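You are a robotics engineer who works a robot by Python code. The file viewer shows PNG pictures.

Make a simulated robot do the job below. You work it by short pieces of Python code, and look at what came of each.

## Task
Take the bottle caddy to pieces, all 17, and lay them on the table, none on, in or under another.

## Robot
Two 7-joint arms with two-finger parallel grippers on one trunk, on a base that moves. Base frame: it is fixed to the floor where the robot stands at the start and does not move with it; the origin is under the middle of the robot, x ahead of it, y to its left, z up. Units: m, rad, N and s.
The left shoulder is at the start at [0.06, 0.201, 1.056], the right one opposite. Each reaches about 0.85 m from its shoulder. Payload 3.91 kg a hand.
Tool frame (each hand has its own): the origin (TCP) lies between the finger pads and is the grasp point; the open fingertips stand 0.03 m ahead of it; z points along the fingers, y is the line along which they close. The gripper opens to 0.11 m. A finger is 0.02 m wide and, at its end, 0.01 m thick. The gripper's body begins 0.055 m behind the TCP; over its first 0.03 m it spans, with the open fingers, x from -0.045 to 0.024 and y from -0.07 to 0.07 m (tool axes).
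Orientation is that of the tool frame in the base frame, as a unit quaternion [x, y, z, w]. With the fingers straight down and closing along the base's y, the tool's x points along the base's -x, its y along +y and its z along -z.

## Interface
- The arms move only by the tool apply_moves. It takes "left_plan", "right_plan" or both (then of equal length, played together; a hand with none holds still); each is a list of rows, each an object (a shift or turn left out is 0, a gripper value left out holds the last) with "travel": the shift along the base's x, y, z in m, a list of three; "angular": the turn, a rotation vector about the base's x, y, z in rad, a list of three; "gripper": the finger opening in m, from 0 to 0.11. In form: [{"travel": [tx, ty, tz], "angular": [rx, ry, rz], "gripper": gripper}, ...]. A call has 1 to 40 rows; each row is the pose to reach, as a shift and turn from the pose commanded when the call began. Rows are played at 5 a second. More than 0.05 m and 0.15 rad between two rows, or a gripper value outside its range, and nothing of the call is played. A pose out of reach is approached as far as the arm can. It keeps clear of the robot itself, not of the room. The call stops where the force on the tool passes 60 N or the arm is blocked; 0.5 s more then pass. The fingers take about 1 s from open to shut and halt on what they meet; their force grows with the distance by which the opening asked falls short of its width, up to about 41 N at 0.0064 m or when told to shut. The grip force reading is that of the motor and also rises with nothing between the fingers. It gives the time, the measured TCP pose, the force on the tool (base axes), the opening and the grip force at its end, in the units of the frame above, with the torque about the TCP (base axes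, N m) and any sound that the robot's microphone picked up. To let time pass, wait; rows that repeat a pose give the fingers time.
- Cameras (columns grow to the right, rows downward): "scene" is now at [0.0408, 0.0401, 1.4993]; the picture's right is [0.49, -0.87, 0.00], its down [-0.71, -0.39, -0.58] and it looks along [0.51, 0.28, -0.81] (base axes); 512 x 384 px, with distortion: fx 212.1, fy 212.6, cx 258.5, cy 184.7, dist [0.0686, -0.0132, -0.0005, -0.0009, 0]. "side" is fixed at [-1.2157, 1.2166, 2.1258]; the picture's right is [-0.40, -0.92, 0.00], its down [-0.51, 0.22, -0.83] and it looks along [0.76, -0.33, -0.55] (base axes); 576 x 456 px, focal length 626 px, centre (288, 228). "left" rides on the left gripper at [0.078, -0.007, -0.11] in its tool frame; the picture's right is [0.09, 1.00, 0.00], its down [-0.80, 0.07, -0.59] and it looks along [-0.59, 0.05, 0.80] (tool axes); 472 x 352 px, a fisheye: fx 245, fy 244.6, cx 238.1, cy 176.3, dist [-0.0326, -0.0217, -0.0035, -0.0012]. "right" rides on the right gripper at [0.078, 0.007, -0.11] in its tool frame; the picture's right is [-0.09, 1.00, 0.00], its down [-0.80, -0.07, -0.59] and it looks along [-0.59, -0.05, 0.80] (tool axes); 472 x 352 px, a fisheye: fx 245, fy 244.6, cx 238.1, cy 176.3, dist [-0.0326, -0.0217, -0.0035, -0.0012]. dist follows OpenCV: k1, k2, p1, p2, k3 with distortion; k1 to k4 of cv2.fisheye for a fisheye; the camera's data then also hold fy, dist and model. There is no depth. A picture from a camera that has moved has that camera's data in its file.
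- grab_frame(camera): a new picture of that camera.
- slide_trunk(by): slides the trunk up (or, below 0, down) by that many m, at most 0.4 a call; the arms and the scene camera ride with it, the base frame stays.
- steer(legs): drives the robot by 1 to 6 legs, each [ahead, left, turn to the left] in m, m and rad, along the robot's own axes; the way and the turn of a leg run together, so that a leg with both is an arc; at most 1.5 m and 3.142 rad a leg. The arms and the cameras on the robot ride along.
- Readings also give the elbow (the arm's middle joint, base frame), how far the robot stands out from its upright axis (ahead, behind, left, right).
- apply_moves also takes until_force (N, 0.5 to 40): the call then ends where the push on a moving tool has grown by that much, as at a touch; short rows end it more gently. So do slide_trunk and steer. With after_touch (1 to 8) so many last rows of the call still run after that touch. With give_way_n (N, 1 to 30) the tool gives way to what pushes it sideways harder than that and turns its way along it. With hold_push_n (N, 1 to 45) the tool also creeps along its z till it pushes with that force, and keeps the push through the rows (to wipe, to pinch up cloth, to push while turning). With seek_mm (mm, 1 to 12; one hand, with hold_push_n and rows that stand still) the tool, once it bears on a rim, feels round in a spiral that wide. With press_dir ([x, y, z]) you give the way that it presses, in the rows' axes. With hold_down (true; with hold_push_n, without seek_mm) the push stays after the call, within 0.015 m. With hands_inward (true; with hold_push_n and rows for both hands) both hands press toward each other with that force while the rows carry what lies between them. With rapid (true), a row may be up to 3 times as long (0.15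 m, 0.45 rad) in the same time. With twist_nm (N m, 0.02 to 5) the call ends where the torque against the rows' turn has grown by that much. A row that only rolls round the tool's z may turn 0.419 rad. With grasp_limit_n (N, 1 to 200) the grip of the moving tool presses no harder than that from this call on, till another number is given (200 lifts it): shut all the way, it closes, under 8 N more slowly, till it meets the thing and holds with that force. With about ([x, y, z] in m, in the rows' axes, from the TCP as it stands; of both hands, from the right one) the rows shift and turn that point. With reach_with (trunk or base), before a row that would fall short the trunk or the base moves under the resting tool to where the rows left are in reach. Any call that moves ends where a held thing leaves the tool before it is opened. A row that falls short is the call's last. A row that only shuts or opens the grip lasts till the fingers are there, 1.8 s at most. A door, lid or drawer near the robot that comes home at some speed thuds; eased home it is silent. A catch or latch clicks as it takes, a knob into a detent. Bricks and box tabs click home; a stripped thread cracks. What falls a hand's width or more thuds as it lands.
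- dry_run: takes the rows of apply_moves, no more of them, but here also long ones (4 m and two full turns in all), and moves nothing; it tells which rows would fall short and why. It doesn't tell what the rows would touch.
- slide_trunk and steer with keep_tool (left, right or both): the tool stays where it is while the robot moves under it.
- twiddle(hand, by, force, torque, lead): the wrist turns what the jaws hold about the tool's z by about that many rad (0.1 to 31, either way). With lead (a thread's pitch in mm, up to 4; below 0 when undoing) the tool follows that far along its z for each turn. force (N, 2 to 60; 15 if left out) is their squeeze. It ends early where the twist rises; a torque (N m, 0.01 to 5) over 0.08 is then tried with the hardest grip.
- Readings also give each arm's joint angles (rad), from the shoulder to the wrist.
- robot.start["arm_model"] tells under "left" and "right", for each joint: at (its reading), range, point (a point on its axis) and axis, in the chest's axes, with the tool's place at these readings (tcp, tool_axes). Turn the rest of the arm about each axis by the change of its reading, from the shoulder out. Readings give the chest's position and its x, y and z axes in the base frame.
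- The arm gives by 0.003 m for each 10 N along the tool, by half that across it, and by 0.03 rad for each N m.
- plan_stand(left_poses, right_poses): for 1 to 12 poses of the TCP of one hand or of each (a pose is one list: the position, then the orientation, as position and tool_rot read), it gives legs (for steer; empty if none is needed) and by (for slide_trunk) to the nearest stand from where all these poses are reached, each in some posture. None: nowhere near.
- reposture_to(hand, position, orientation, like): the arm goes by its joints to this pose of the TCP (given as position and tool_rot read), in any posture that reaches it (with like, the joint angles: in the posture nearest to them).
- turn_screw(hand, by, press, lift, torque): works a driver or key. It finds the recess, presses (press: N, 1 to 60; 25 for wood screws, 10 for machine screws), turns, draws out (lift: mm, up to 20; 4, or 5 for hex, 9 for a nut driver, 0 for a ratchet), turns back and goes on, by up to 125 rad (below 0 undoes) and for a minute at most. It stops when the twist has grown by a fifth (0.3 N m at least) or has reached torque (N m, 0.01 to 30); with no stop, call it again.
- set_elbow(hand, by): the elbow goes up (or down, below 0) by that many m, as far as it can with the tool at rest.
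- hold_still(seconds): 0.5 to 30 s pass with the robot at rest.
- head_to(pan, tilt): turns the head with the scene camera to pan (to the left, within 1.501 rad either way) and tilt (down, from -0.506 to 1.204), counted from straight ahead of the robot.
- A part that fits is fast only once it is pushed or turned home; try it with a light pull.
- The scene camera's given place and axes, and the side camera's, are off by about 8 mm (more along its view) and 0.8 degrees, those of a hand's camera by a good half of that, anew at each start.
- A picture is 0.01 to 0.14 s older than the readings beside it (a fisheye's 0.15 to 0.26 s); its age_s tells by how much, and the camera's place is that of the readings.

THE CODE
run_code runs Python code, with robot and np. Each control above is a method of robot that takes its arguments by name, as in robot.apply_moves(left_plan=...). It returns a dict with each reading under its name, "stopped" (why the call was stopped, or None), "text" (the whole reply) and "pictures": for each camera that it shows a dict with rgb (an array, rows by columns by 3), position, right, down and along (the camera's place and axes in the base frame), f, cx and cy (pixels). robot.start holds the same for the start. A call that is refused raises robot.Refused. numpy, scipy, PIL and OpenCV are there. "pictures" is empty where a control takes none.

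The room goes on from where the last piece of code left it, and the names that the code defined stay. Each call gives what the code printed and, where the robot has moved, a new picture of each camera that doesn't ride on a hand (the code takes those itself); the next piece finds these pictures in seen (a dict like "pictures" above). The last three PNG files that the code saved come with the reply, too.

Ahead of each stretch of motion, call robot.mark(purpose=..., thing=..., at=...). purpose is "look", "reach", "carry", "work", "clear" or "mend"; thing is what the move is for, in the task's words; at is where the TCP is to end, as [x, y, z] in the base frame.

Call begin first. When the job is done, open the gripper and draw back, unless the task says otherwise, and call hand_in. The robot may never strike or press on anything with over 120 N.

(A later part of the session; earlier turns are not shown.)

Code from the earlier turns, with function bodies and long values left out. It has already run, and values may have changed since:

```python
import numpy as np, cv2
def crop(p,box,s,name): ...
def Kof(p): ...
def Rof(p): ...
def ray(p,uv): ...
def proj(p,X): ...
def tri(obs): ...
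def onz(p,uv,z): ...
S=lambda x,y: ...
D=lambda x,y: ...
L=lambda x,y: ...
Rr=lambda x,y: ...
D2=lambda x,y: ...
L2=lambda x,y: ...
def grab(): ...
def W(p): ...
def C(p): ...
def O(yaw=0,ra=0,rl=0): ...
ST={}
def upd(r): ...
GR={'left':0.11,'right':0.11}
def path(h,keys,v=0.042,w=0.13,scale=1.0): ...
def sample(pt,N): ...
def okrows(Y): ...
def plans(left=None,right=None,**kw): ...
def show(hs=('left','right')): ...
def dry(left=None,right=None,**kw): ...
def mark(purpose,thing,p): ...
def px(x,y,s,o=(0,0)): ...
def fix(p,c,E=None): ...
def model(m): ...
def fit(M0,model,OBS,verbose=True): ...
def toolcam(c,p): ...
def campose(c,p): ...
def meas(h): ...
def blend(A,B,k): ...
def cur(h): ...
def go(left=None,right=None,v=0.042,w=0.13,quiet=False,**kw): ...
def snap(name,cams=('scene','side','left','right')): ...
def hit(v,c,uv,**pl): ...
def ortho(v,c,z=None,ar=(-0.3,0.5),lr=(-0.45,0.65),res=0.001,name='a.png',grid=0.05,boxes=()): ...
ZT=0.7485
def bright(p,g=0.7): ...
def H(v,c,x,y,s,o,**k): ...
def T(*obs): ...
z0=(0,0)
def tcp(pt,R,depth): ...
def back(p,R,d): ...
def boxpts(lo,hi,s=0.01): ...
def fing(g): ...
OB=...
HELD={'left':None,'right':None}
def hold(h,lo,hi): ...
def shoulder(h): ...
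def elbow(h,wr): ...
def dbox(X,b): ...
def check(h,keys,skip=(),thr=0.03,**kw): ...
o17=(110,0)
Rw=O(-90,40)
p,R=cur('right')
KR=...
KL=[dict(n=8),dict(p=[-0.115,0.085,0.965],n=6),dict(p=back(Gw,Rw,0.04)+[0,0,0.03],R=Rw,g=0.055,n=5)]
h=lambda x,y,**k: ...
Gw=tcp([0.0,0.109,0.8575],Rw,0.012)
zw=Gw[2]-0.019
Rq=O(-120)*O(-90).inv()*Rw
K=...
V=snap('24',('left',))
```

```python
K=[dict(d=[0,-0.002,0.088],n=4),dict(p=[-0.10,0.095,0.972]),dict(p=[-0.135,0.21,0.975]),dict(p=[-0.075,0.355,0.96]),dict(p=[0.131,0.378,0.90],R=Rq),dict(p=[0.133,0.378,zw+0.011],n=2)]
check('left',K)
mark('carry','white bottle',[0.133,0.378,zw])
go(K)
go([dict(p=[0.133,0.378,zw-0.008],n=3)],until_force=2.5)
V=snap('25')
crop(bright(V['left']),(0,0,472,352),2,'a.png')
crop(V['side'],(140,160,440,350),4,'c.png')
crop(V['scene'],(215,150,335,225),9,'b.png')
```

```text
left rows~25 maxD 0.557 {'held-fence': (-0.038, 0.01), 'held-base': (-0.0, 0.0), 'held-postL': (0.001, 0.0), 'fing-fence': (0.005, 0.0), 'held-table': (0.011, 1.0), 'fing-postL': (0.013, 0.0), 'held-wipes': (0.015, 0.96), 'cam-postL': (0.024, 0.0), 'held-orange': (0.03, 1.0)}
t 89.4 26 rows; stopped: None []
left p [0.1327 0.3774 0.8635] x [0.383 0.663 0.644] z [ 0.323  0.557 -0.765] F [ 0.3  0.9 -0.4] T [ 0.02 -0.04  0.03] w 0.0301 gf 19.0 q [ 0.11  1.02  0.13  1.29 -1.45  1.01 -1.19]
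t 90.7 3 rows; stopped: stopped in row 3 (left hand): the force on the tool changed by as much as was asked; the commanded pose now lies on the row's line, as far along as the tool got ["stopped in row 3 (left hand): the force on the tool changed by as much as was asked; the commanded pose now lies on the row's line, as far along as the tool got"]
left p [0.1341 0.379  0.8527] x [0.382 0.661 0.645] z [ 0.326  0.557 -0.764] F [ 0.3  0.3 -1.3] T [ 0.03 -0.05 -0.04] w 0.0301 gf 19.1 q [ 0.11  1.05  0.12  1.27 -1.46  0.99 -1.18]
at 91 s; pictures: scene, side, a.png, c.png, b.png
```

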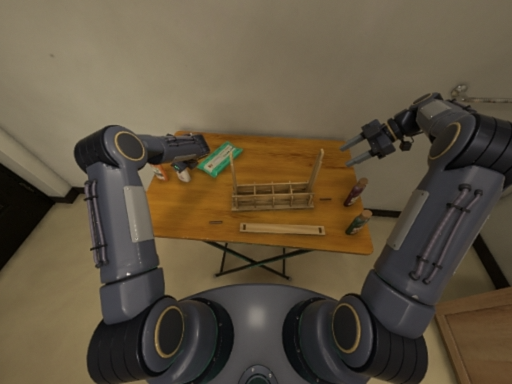

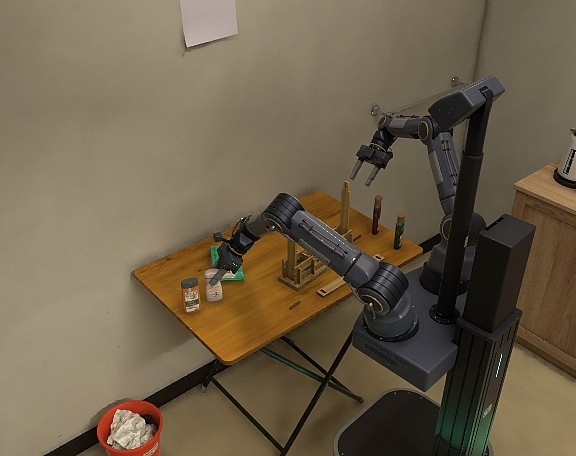

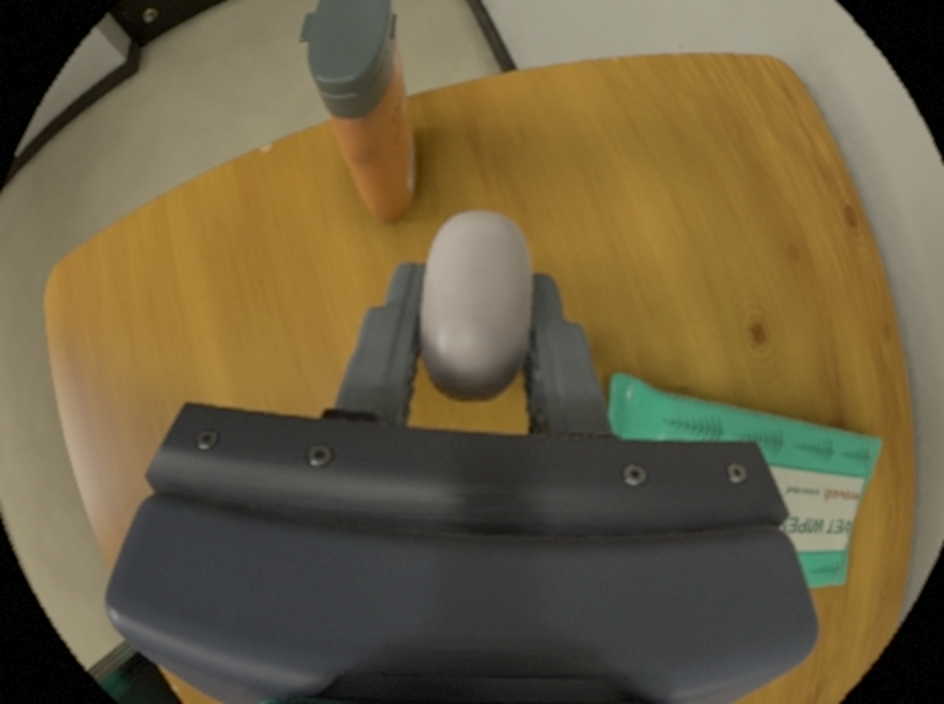

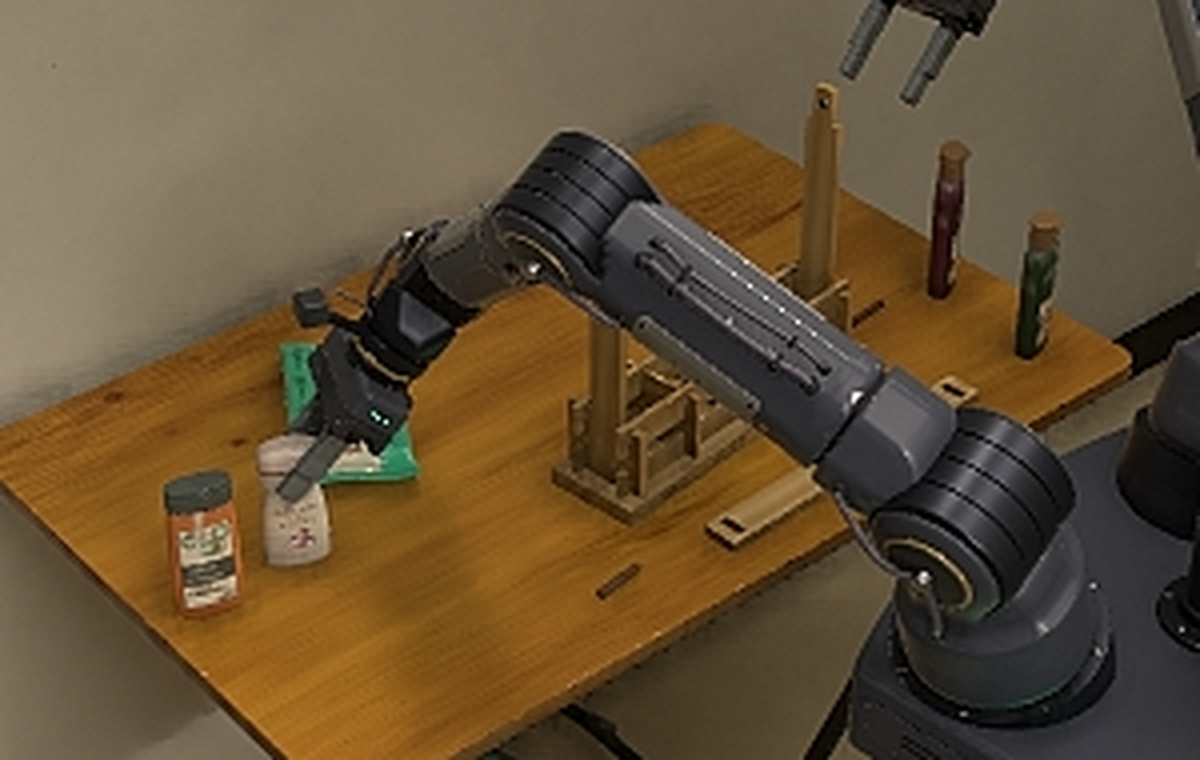

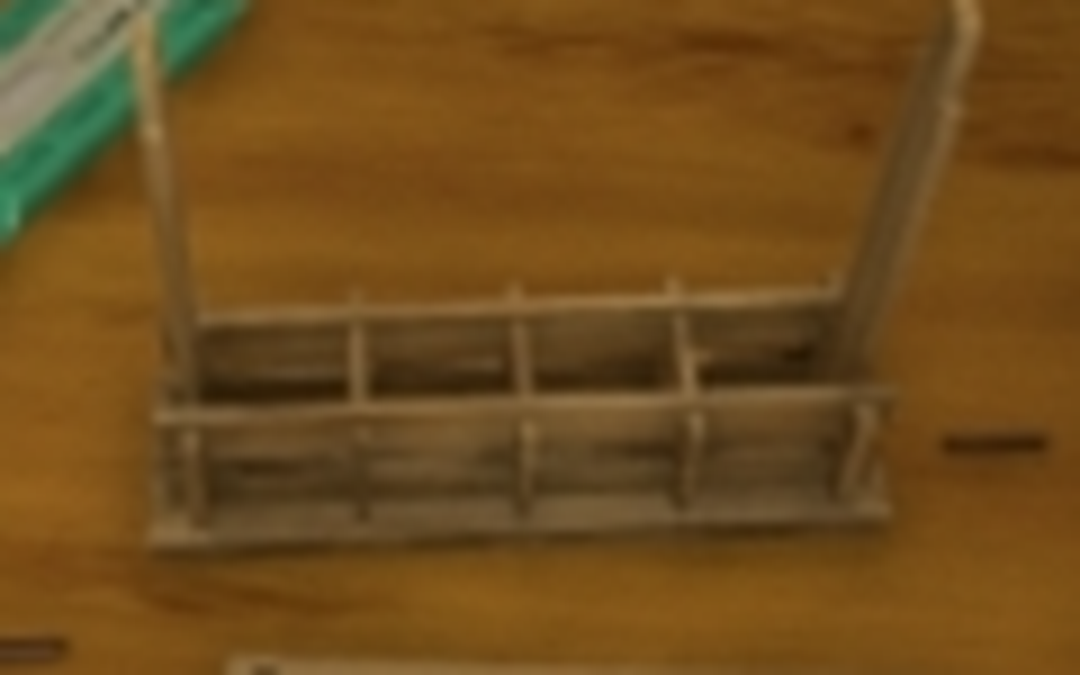

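```python
mark('clear','white bottle',[0.1,0.36,0.93])
GR['left']=0.031; HELD['left']=None
go([dict(d=[0,0,-0.0006],n=1),dict(g=0.06,n=3)],quiet=True)
OB['white']=([0.115,0.36,ZT],[0.167,0.42,0.868])
p,R=cur('left')
K=[dict(p=back(p,R,0.015)+[0,0,0.055],n=3),dict(p=[-0.075,0.33,0.93],R=O(-103,18)),dict(p=[-0.13,0.15,0.925]),dict(p=[-0.105,0.0,0.92]),dict(p=[-0.0245,-0.02,0.895],R=O(-90),g=0.03)]
check('left',K); dry(K)
```

```text
t 92.3 4 rows; stopped: None []
left rows~24 maxD 0.525 {'fing-white': (-0.006, 0.03), 'body-white': (0.026, 0.0), 'fing-orange': (0.028, 0.0), 'fing-fence': (0.029, 1.0)}
25 rows; every row is in reach
at 92 s; pictures: scene, side
```

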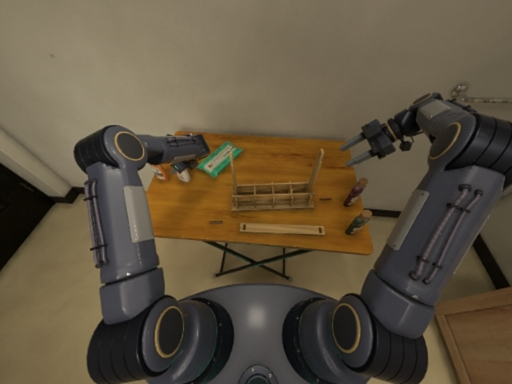

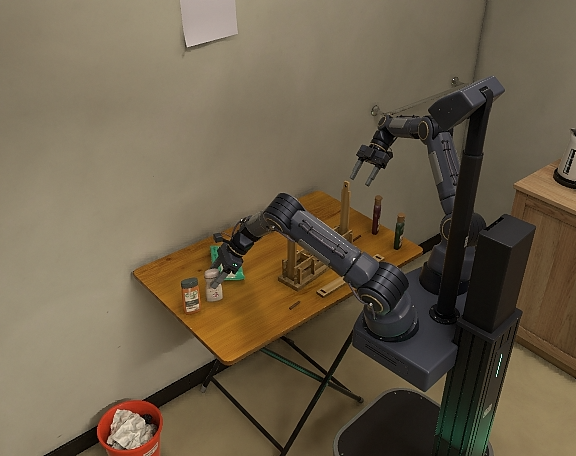

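```python
mark('reach','near upper slat',[-0.0245,-0.02,0.852])
go(K)
V=snap('26')
crop(bright(V['left']),(110,0,370,230),4,'a.png')
crop(V['side'],(140,160,440,350),4,'c.png')
```

```text
t 98.9 25 rows; stopped: None []
left p [-0.0245 -0.0203  0.8953] x [-0.001  1.    -0.001] z [-0.002 -0.001 -1.   ] F [ 0.9  0.6 -0.5] T [-0.01  0.   -0.01] w 0.0342 gf 0.1 q [-0.32  1.12  0.45  1.26 -0.77  1.16 -0.52]
at 99 s; pictures: scene, side, a.png, c.png
```

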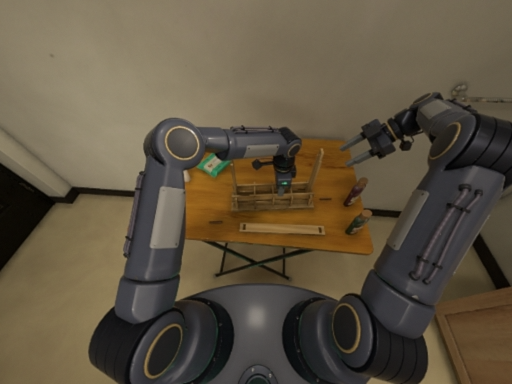

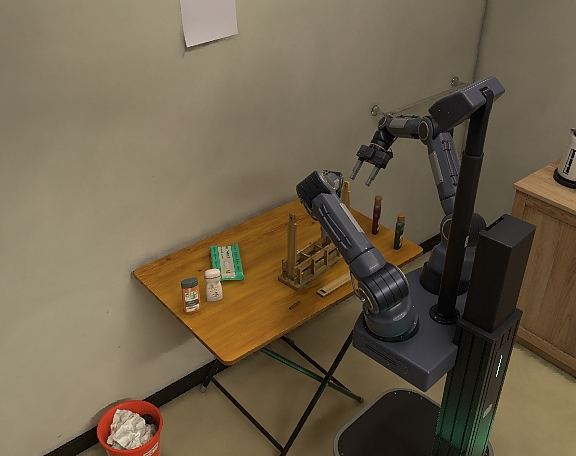

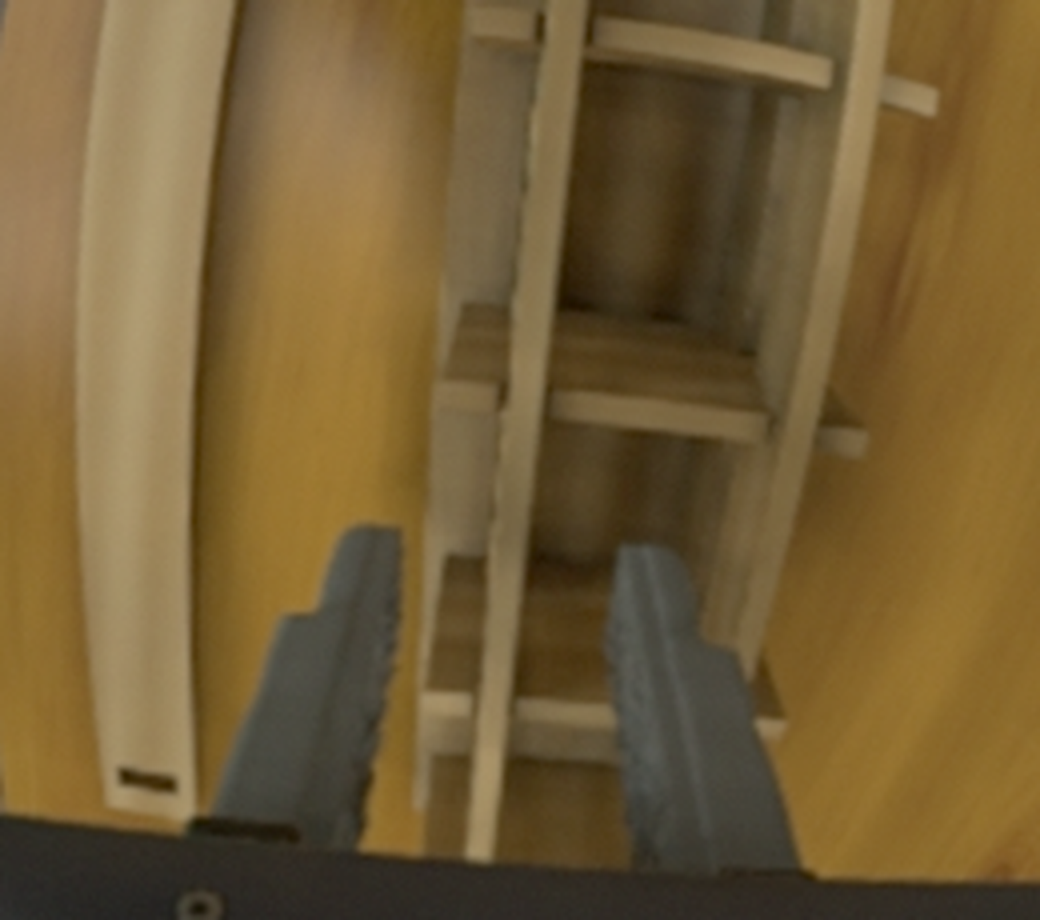

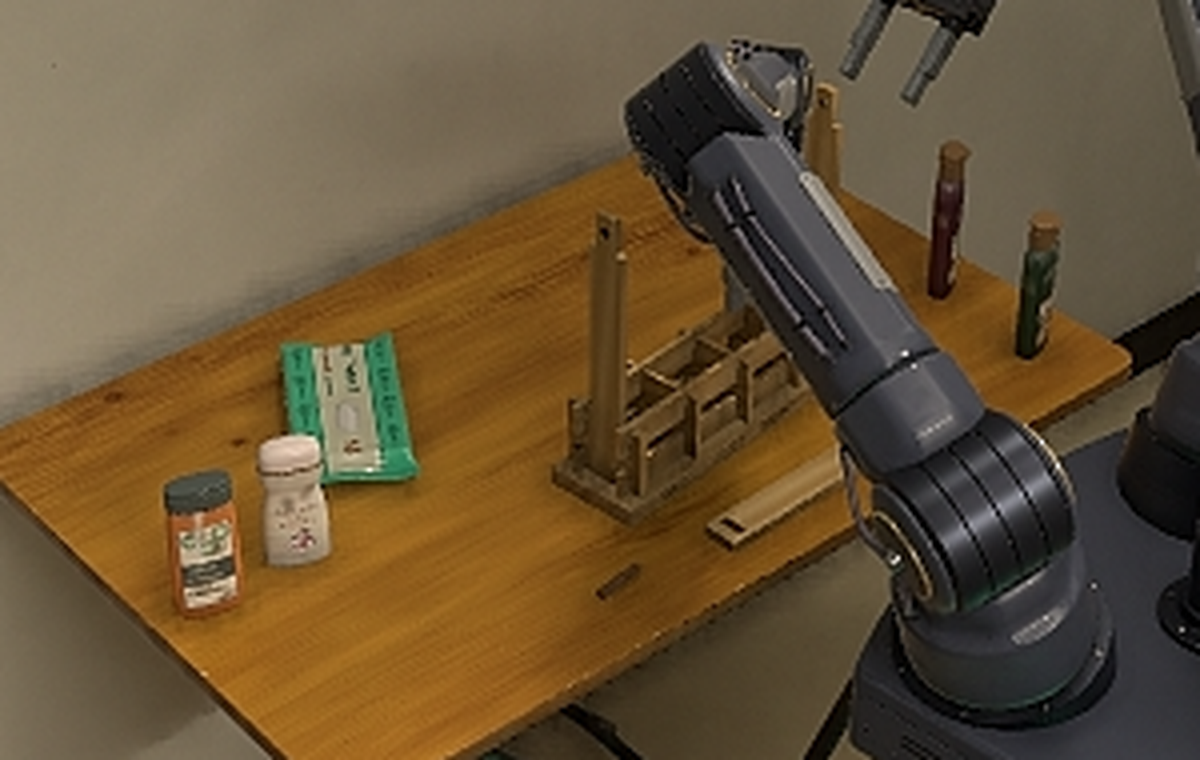

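```python
h=lambda x,y,**k:H('26','left',x,y,4,o17,**k)
print('near',[h(*q,z=0.836) for q in[(546,10),(586,10),(505,420),(541,420),(468,850),(493,850)]])
print('far',[h(*q,z=0.836) for q in[(858,10),(889,10),(788,420),(817,420)]])
print('divs',[h(*q,z=0.830) for q in[(473,8),(470,35),(938,90),(935,117),(440,380),(438,405),(866,432),(864,455),(423,692),(422,713),(785,722),(783,740)]])
print('bottom',[h(*q,z=0.7667) for q in[(463,305),(560,310),(443,556)]])
go([dict(p=[-0.0248,-0.02,0.852],n=3)])
go([dict(g=0.0,n=1)],grasp_limit_n=25)
if 0.004<ST['left_grip_width']<0.009:
    mark('work','near upper slat',[-0.0248,-0.02,0.885])
    go([dict(d=[0,0,0.032],n=5)],until_force=5)
V=snap('27')
crop(bright(V['left']),(110,0,370,230),4,'a.png')
crop(V['side'],(250,160,400,310),6,'c.png')
crop(V['scene'],(215,140,335,225),9,'b.png')
```

```text
near [array([-0.0275,  0.0753,  0.836 ]), array([-0.0211,  0.0761,  0.836 ]), array([-0.0274, -0.0012,  0.836 ]), array([-2.08e-02, -6.00e-04,  8.36e-01]), array([-0.027 , -0.1112,  0.836 ]), array([-0.0209, -0.1106,  0.836 ])]
far [array([0.0245, 0.0863, 0.836 ]), array([0.0301, 0.0882, 0.836 ]), array([0.0248, 0.0054, 0.836 ]), array([0.0304, 0.0063, 0.836 ])]
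divs [array([-0.0397,  0.0752,  0.83  ]), array([-0.0397,  0.0699,  0.83  ]), array([0.0438, 0.0756, 0.83  ]), array([0.044 , 0.0699, 0.83  ]), array([-0.04  ,  0.0036,  0.83  ]), array([-0.04  , -0.0015,  0.83  ]), array([0.0432, 0.0036, 0.83  ]), array([ 0.044 , -0.0013,  0.83  ]), array([-0.0399, -0.0686,  0.83  ]), array([-0.0399, -0.0745,  0.83  ]), array([ 0.0436, -0.0689,  0.83  ]), array([ 0.0445, -0.0742,  0.83  ])]
bottom [array([-0.0393,  0.0033,  0.7667]), array([-0.0156,  0.0041,  0.7667]), array([-0.0399, -0.0684,  0.7667])]
t 100.0 3 rows; stopped: None []
left p [-0.0255 -0.0199  0.8516] x [-0.002  1.    -0.002] z [-0.004 -0.002 -1.   ] F [-0.9  0.2  0.5] T [0.01 0.03 0.01] w 0.0301 gf 0.0 q [-0.29  1.2   0.43  1.28 -0.83  1.08 -0.48]
t 101.6 1 rows; stopped: None []
left p [-0.0254 -0.0197  0.8515] x [-0.002  1.    -0.002] z [-0.003 -0.002 -1.   ] F [ 0.7 -0.6  0.5] T [-0.05 -0.06  0.  ] w 0.0048 gf 40.9 q [-0.29  1.2   0.43  1.28 -0.83  1.07 -0.48]
t 103.7 5 rows; stopped: None []
left p [-0.0258 -0.0201  0.8837] x [-0.002  1.    -0.002] z [-0.003 -0.002 -1.   ] F [ 0.6  0.3 -0.9] T [-0.01  0.    0.  ] w 0.0048 gf 25.7 q [-0.31  1.14  0.45  1.27 -0.79  1.14 -0.5 ]
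at 104 s; pictures: scene, side, a.png, c.png, b.png
```

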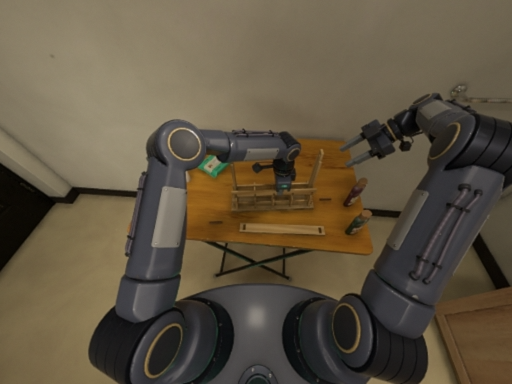

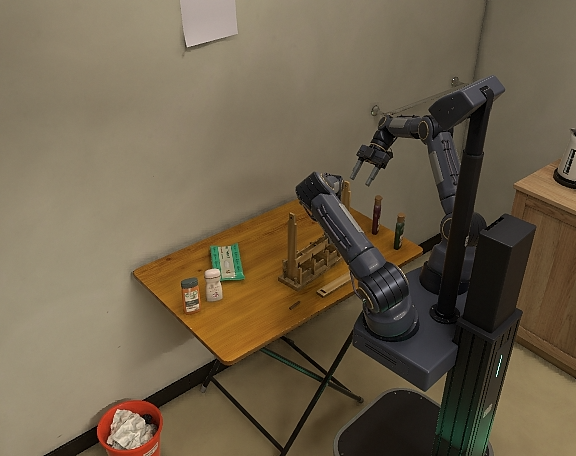

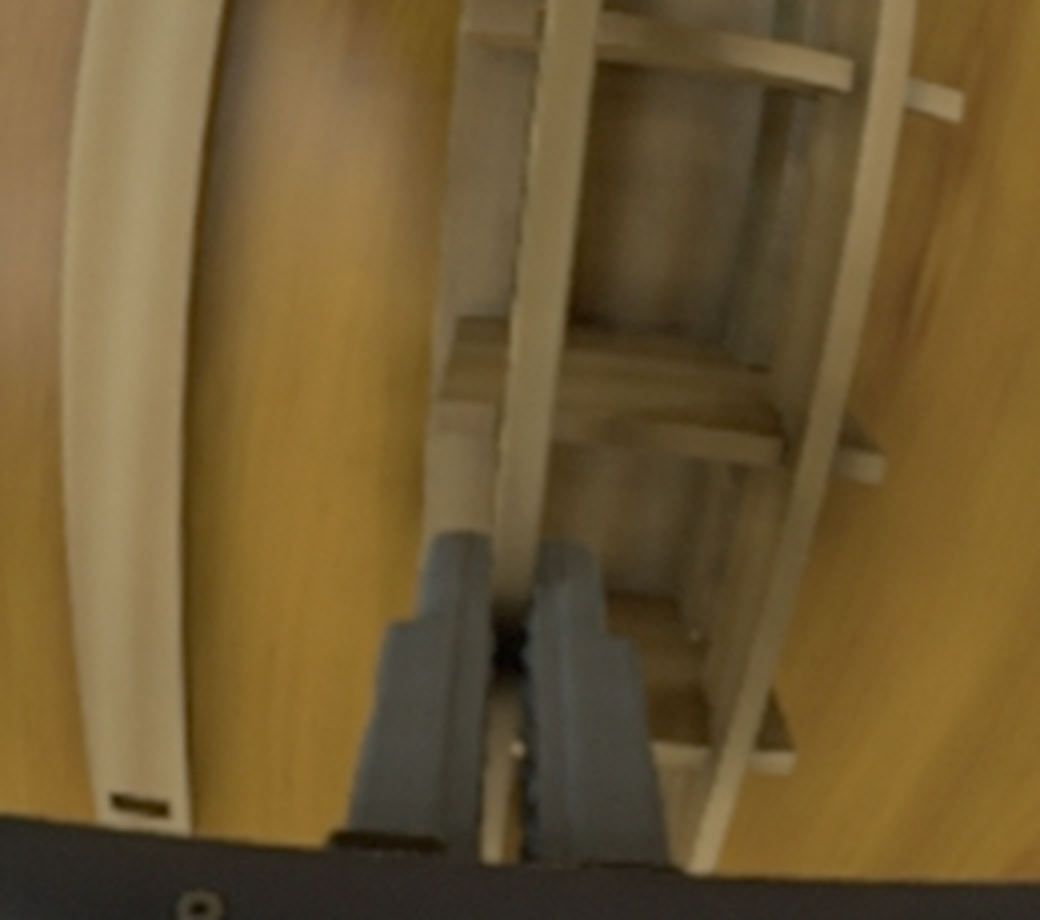

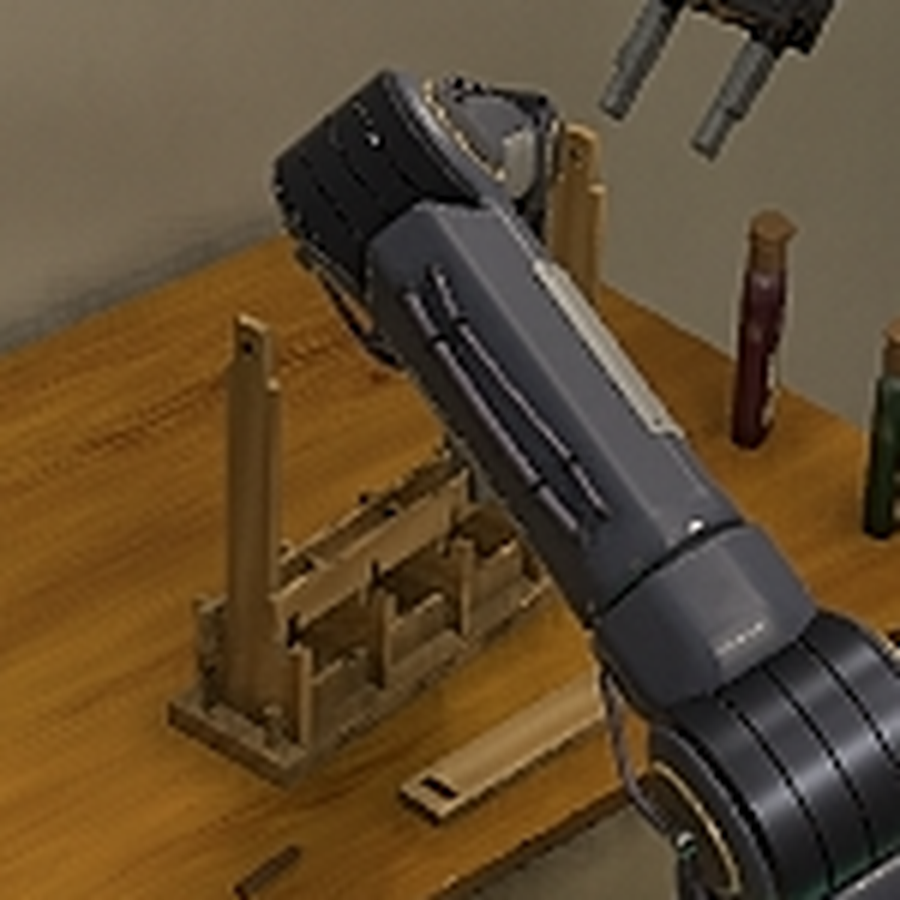

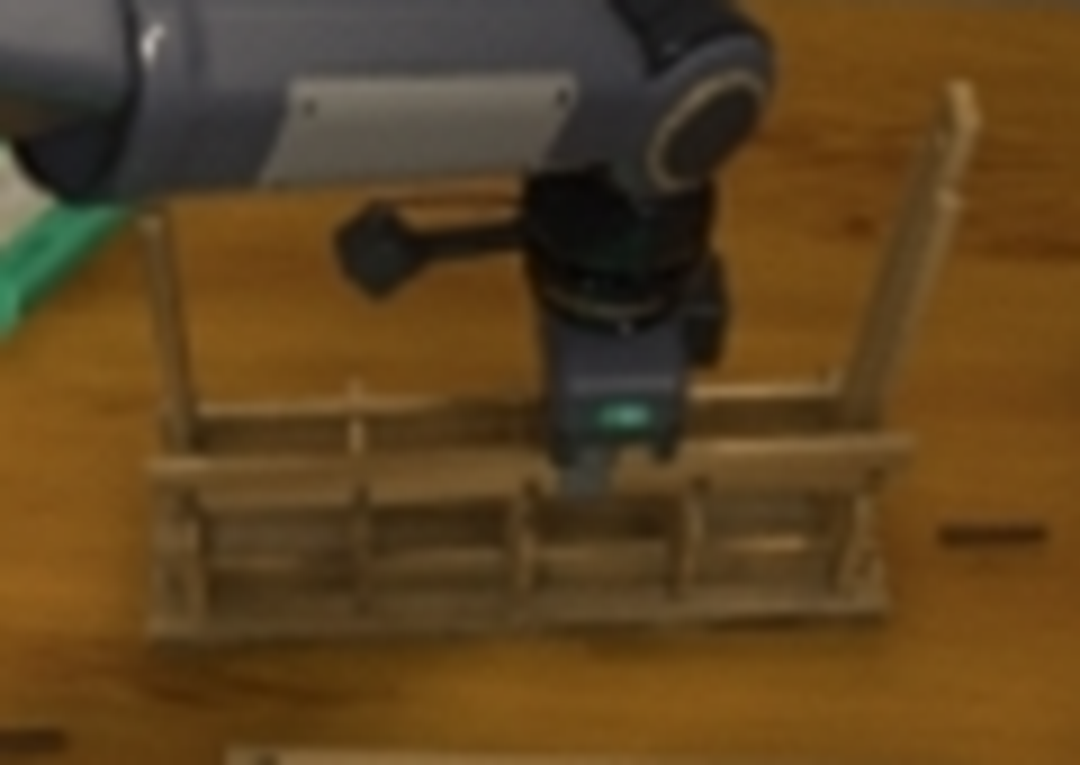

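```python
print([H('27','side',*q,6,(250,160),a=-0.028) for q in[(276,604),(283,645),(340,608),(340,568)]])
print([H('27','scene',*q,9,(215,140),a=-0.028) for q in[(270,467),(270,506),(780,450),(780,490),(147,465),(915,443)]])
hold('left',[-0.0288,-0.161,0.839],[-0.0228,0.162,0.868])
OB['handle']=([-0.165,-0.193,ZT],[-0.10,0.133,0.761]); OB['pinL']=([-0.094,0.204,ZT],[-0.086,0.255,0.757]); OB['pinR']=([-0.004,-0.254,ZT],[0.004,-0.203,0.757])
TH=40; Rl=O(-90,0,-TH); th=np.radians(TH); e=0.0445
def laypose(a_edge,l): return np.array([a_edge-e*np.sin(th),l,ZT+e*np.cos(th)+0.003*np.sin(th)])
T1=laypose(0.085,0.335); print(T1)
K=[dict(p=[-0.034,-0.02,0.897],n=1.5),dict(p=[-0.105,0.02,0.905],R=O(-90,0,-12)),dict(p=[-0.105,0.22,0.895],R=O(-90,0,-28)),dict(p=[-0.06,0.34,0.87]),dict(p=T1+[-0.004,0.004,0.035],R=Rl),dict(p=T1+[0,0,0.011],n=2)]
check('left',K); dry(K)
```

```text
[array([-0.028 ,  0.1559,  0.866 ]), array([-0.028 ,  0.1496,  0.8336]), array([-0.028 ,  0.1002,  0.8328]), array([-0.028 ,  0.1008,  0.8617])]
[array([-0.028 ,  0.1084,  0.8626]), array([-0.028 ,  0.1099,  0.8336]), array([-0.028 , -0.1051,  0.8621]), array([-0.028 , -0.11  ,  0.8321]), array([-0.028 ,  0.1589,  0.8672]), array([-0.028 , -0.1613,  0.8638])]
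[0.05639595 0.335      0.78451734]
left rows~20 maxD 0.523 {'held-fence': (0.003, 0.0), 'held-postL': (0.005, 0.0), 'held-postR': (0.007, 0.0), 'held-table': (0.011, 1.0), 'fing-table': (0.018, 1.0), 'fing-fence': (0.018, 0.0), 'held-white': (0.027, 1.0)}
21 rows; every row is in reach
at 104 s; pictures: scene, side
```

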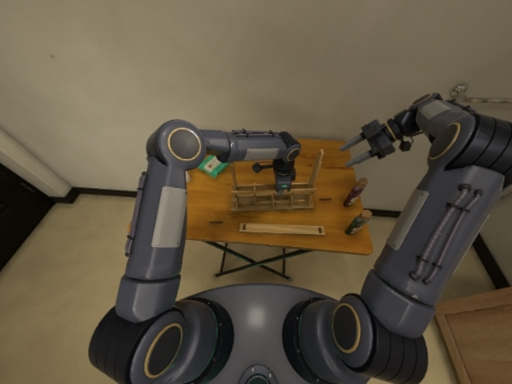

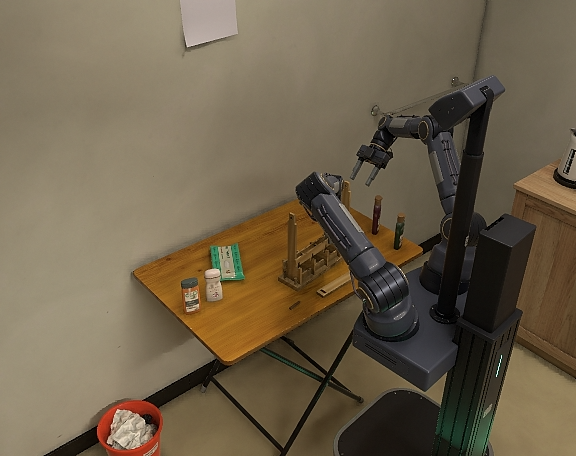

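```python
K=[dict(d=[0,0,0.012],n=1.2),dict(p=[-0.105,0.02,0.91],R=O(-90,0,-12)),dict(p=[-0.105,0.22,0.895],R=O(-90,0,-28)),dict(p=[-0.06,0.34,0.87]),dict(p=T1+[-0.006,0.004,0.038],R=Rl),dict(p=T1+[-0.002,0,0.015],n=2)]
check('left',K)
mark('carry','near upper slat',T1)
go(K)
go([dict(p=T1+[-0.002,0,-0.005],n=3)],until_force=2.0)
V=snap('28')
crop(bright(V['left']),(0,0,472,352),2.2,'a.png')
crop(V['side'],(160,220,320,360),6,'c.png')
crop(V['scene'],(125,140,255,240),8,'b.png')
```

```text
left rows~20 maxD 0.524 {'held-fence': (0.003, 0.0), 'held-postL': (0.005, 0.0), 'held-postR': (0.007, 0.0), 'held-table': (0.015, 1.0), 'fing-fence': (0.018, 0.0), 'fing-table': (0.022, 1.0), 'held-white': (0.029, 1.0)}
t 108.9 21 rows; stopped: None []
left p [0.0546 0.3345 0.7993] x [0.    1.    0.001] z [ 0.643  0.001 -0.766] F [-0.1  0.4 -0.6] T [-0.   -0.01  0.01] w 0.0048 gf 25.1 q [ 0.47  0.91  0.27  1.84 -2.58  0.46  0.48]
t 110.4 3 rows; stopped: stopped in row 3 (left hand): the force on the tool changed by as much as was asked; the commanded pose now lies on the row's line, as far along as the tool got ["stopped in row 3 (left hand): the force on the tool changed by as much as was asked; the commanded pose now lies on the row's line, as far along as the tool got"]
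left p [0.0532 0.3339 0.7834] x [-0.  1. -0.] z [ 0.646 -0.    -0.763] F [ 0.5 -0.2 -0.1] T [-0.02 -0.    0.01] w 0.0048 gf 25.2 q [ 0.5   0.95  0.29  1.83 -2.63  0.48  0.5 ]
at 110 s; pictures: scene, side, a.png, c.png, b.png
```

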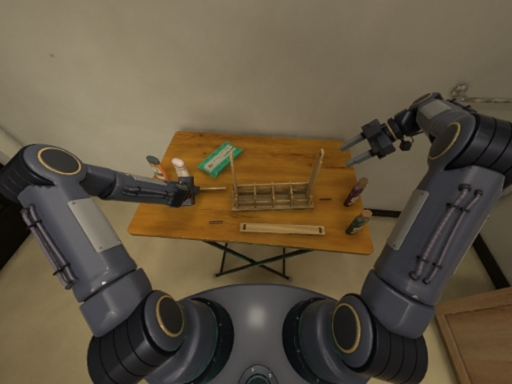

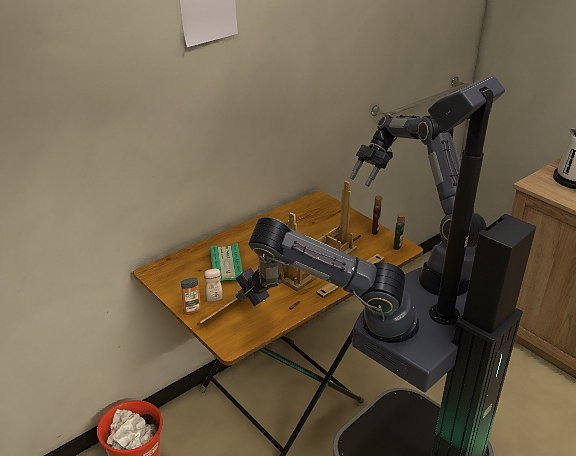

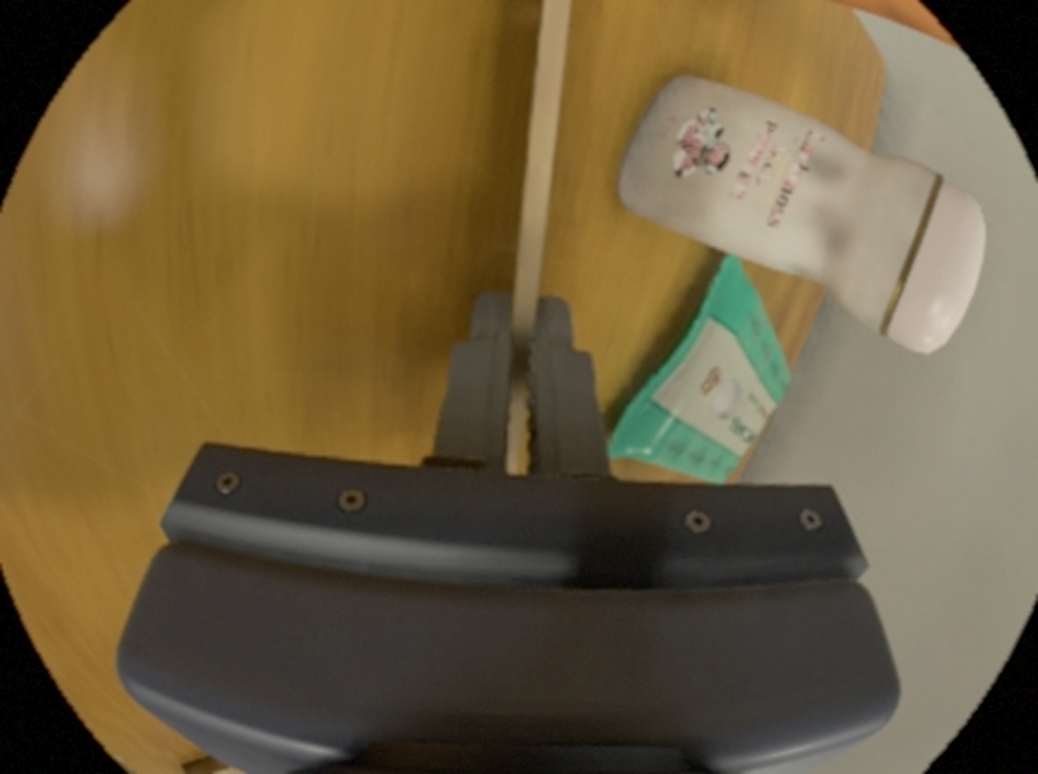

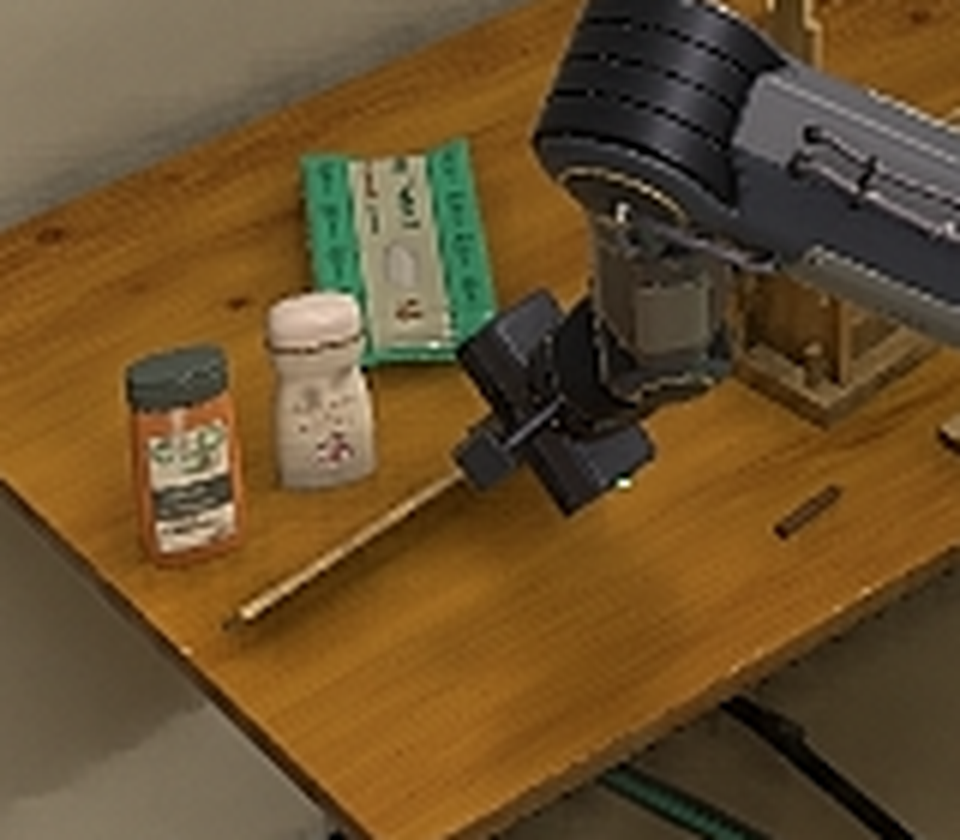

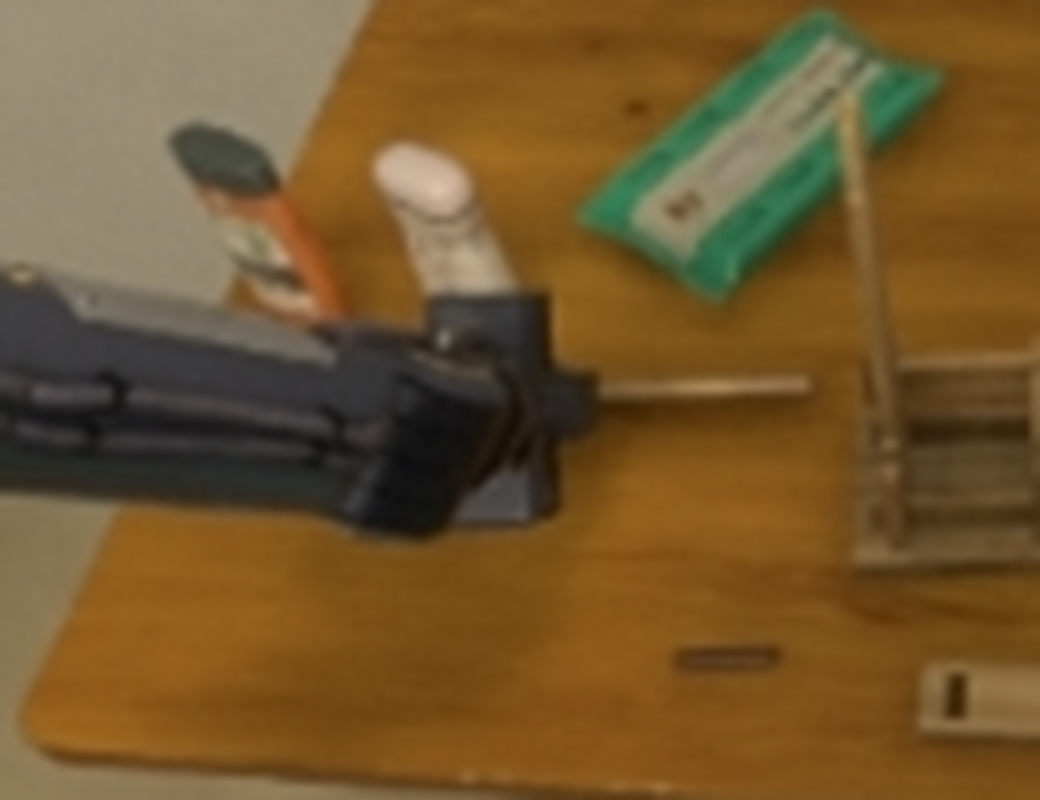

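```python
mark('clear','near upper slat',[0.04,0.334,0.797])
GR['left']=0.0055; HELD['left']=None
go([dict(d=[-0.014,0,0.0128],g=0.045,n=5)])
V=snap('29')
crop(bright(V['left']),(0,0,472,352),2.2,'a.png')
crop(V['side'],(160,220,320,360),6,'c.png')
crop(V['scene'],(125,140,255,240),8,'b.png')
```

```text
t 111.7 5 rows; stopped: None []
left p [0.039  0.3347 0.7964] x [-0.001  1.    -0.   ] z [ 0.646  0.001 -0.764] F [ 0.3 -0.   0.2] T [-0.02 -0.02  0.02] w 0.0448 gf 0.1 q [ 0.52  0.9   0.3   1.9  -2.63  0.49  0.5 ]
at 112 s; pictures: scene, side, a.png, c.png, b.png
```

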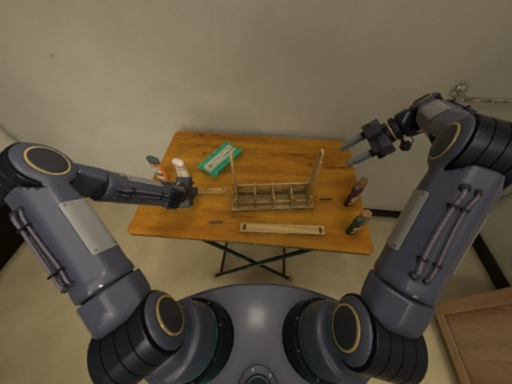

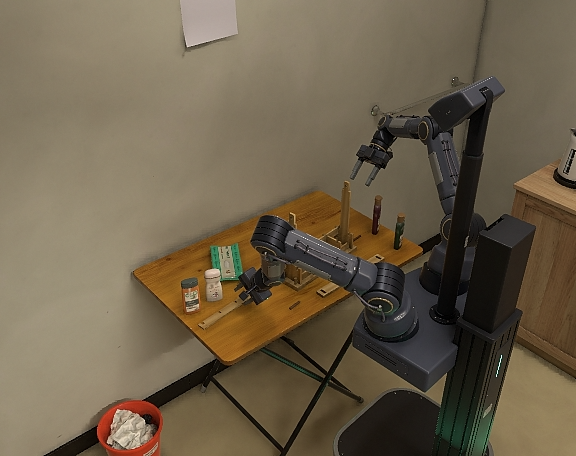

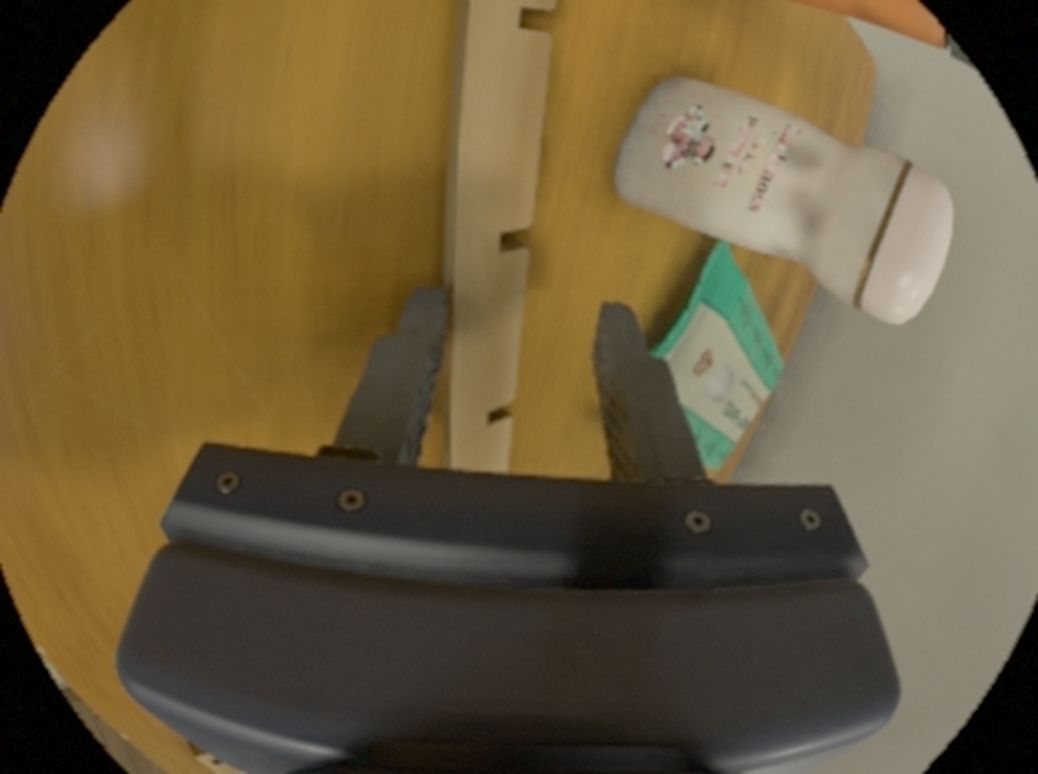

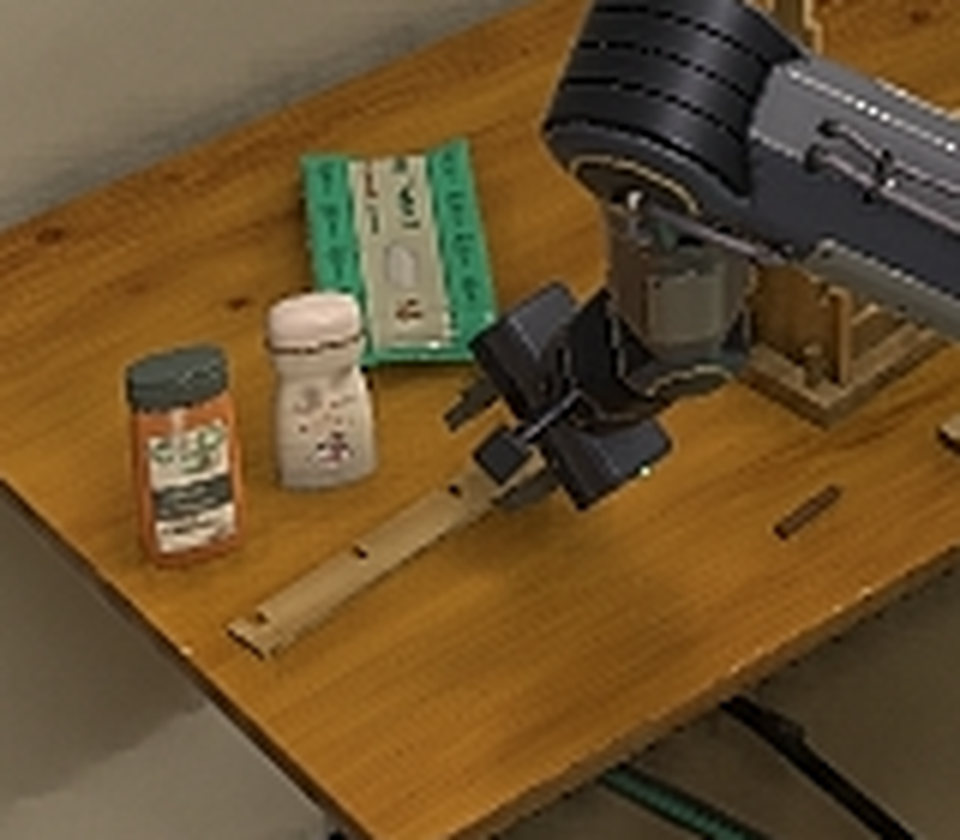

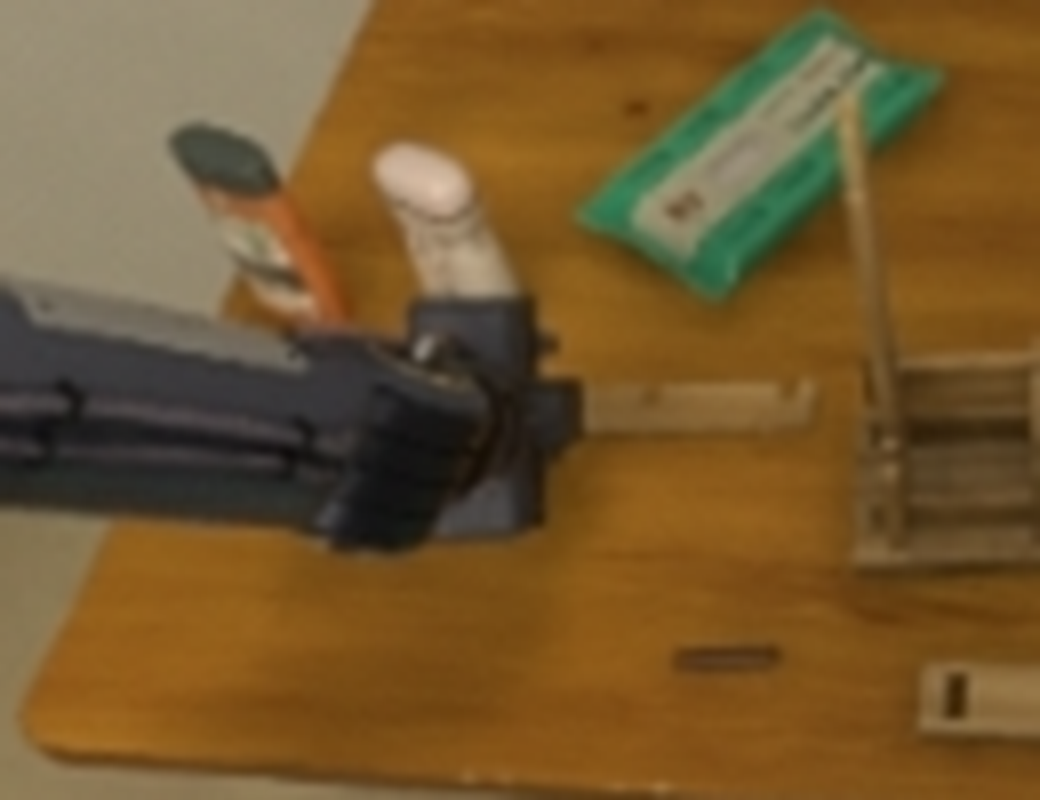

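```python
print([H('29','left',*q,2.2,z0,z=ZT+0.006) for q in[(470,20),(552,20),(453,440),(512,440)]])
OB['slat1']=([0.052,0.19,ZT],[0.084,0.517,0.755])
K=[dict(d=[-0.03,0,0.03],n=2),dict(p=[-0.085,0.29,0.875],R=O(-90,0,-28)),dict(p=[-0.12,0.14,0.90],R=O(-90,0,-14),g=0.03),dict(p=[-0.085,0.0,0.905]),dict(p=[0.027,-0.02,0.89],R=O(-90))]
check('left',K+[dict(p=[0.027,-0.02,0.852],n=3)])
mark('reach','far upper slat',[0.027,-0.02,0.852])
go(K)
V=snap('30')
crop(bright(V['left']),(110,0,370,230),4,'a.png')
```

```text
[array([0.0471, 0.4235, 0.7545]), array([0.0755, 0.4262, 0.7545]), array([0.0476, 0.2796, 0.7545]), array([0.0774, 0.2644, 0.7545])]
left rows~22 maxD 0.568 {'fing-fence': (-0.014, 1.0), 'fing-table': (0.004, 0.0), 'fing-slat1': (0.011, 0.0)}
t 116.2 20 rows; stopped: None []
left p [ 0.0277 -0.0208  0.8894] x [ 0.002  1.    -0.001] z [-0.003 -0.001 -1.   ] F [-0.2 -0.4 -0.1] T [-0.04 -0.02 -0.02] w 0.0298 gf 0.0 q [-0.3   1.25  0.45  0.99 -0.77  1.26 -0.67]
at 116 s; pictures: scene, side, a.png
```

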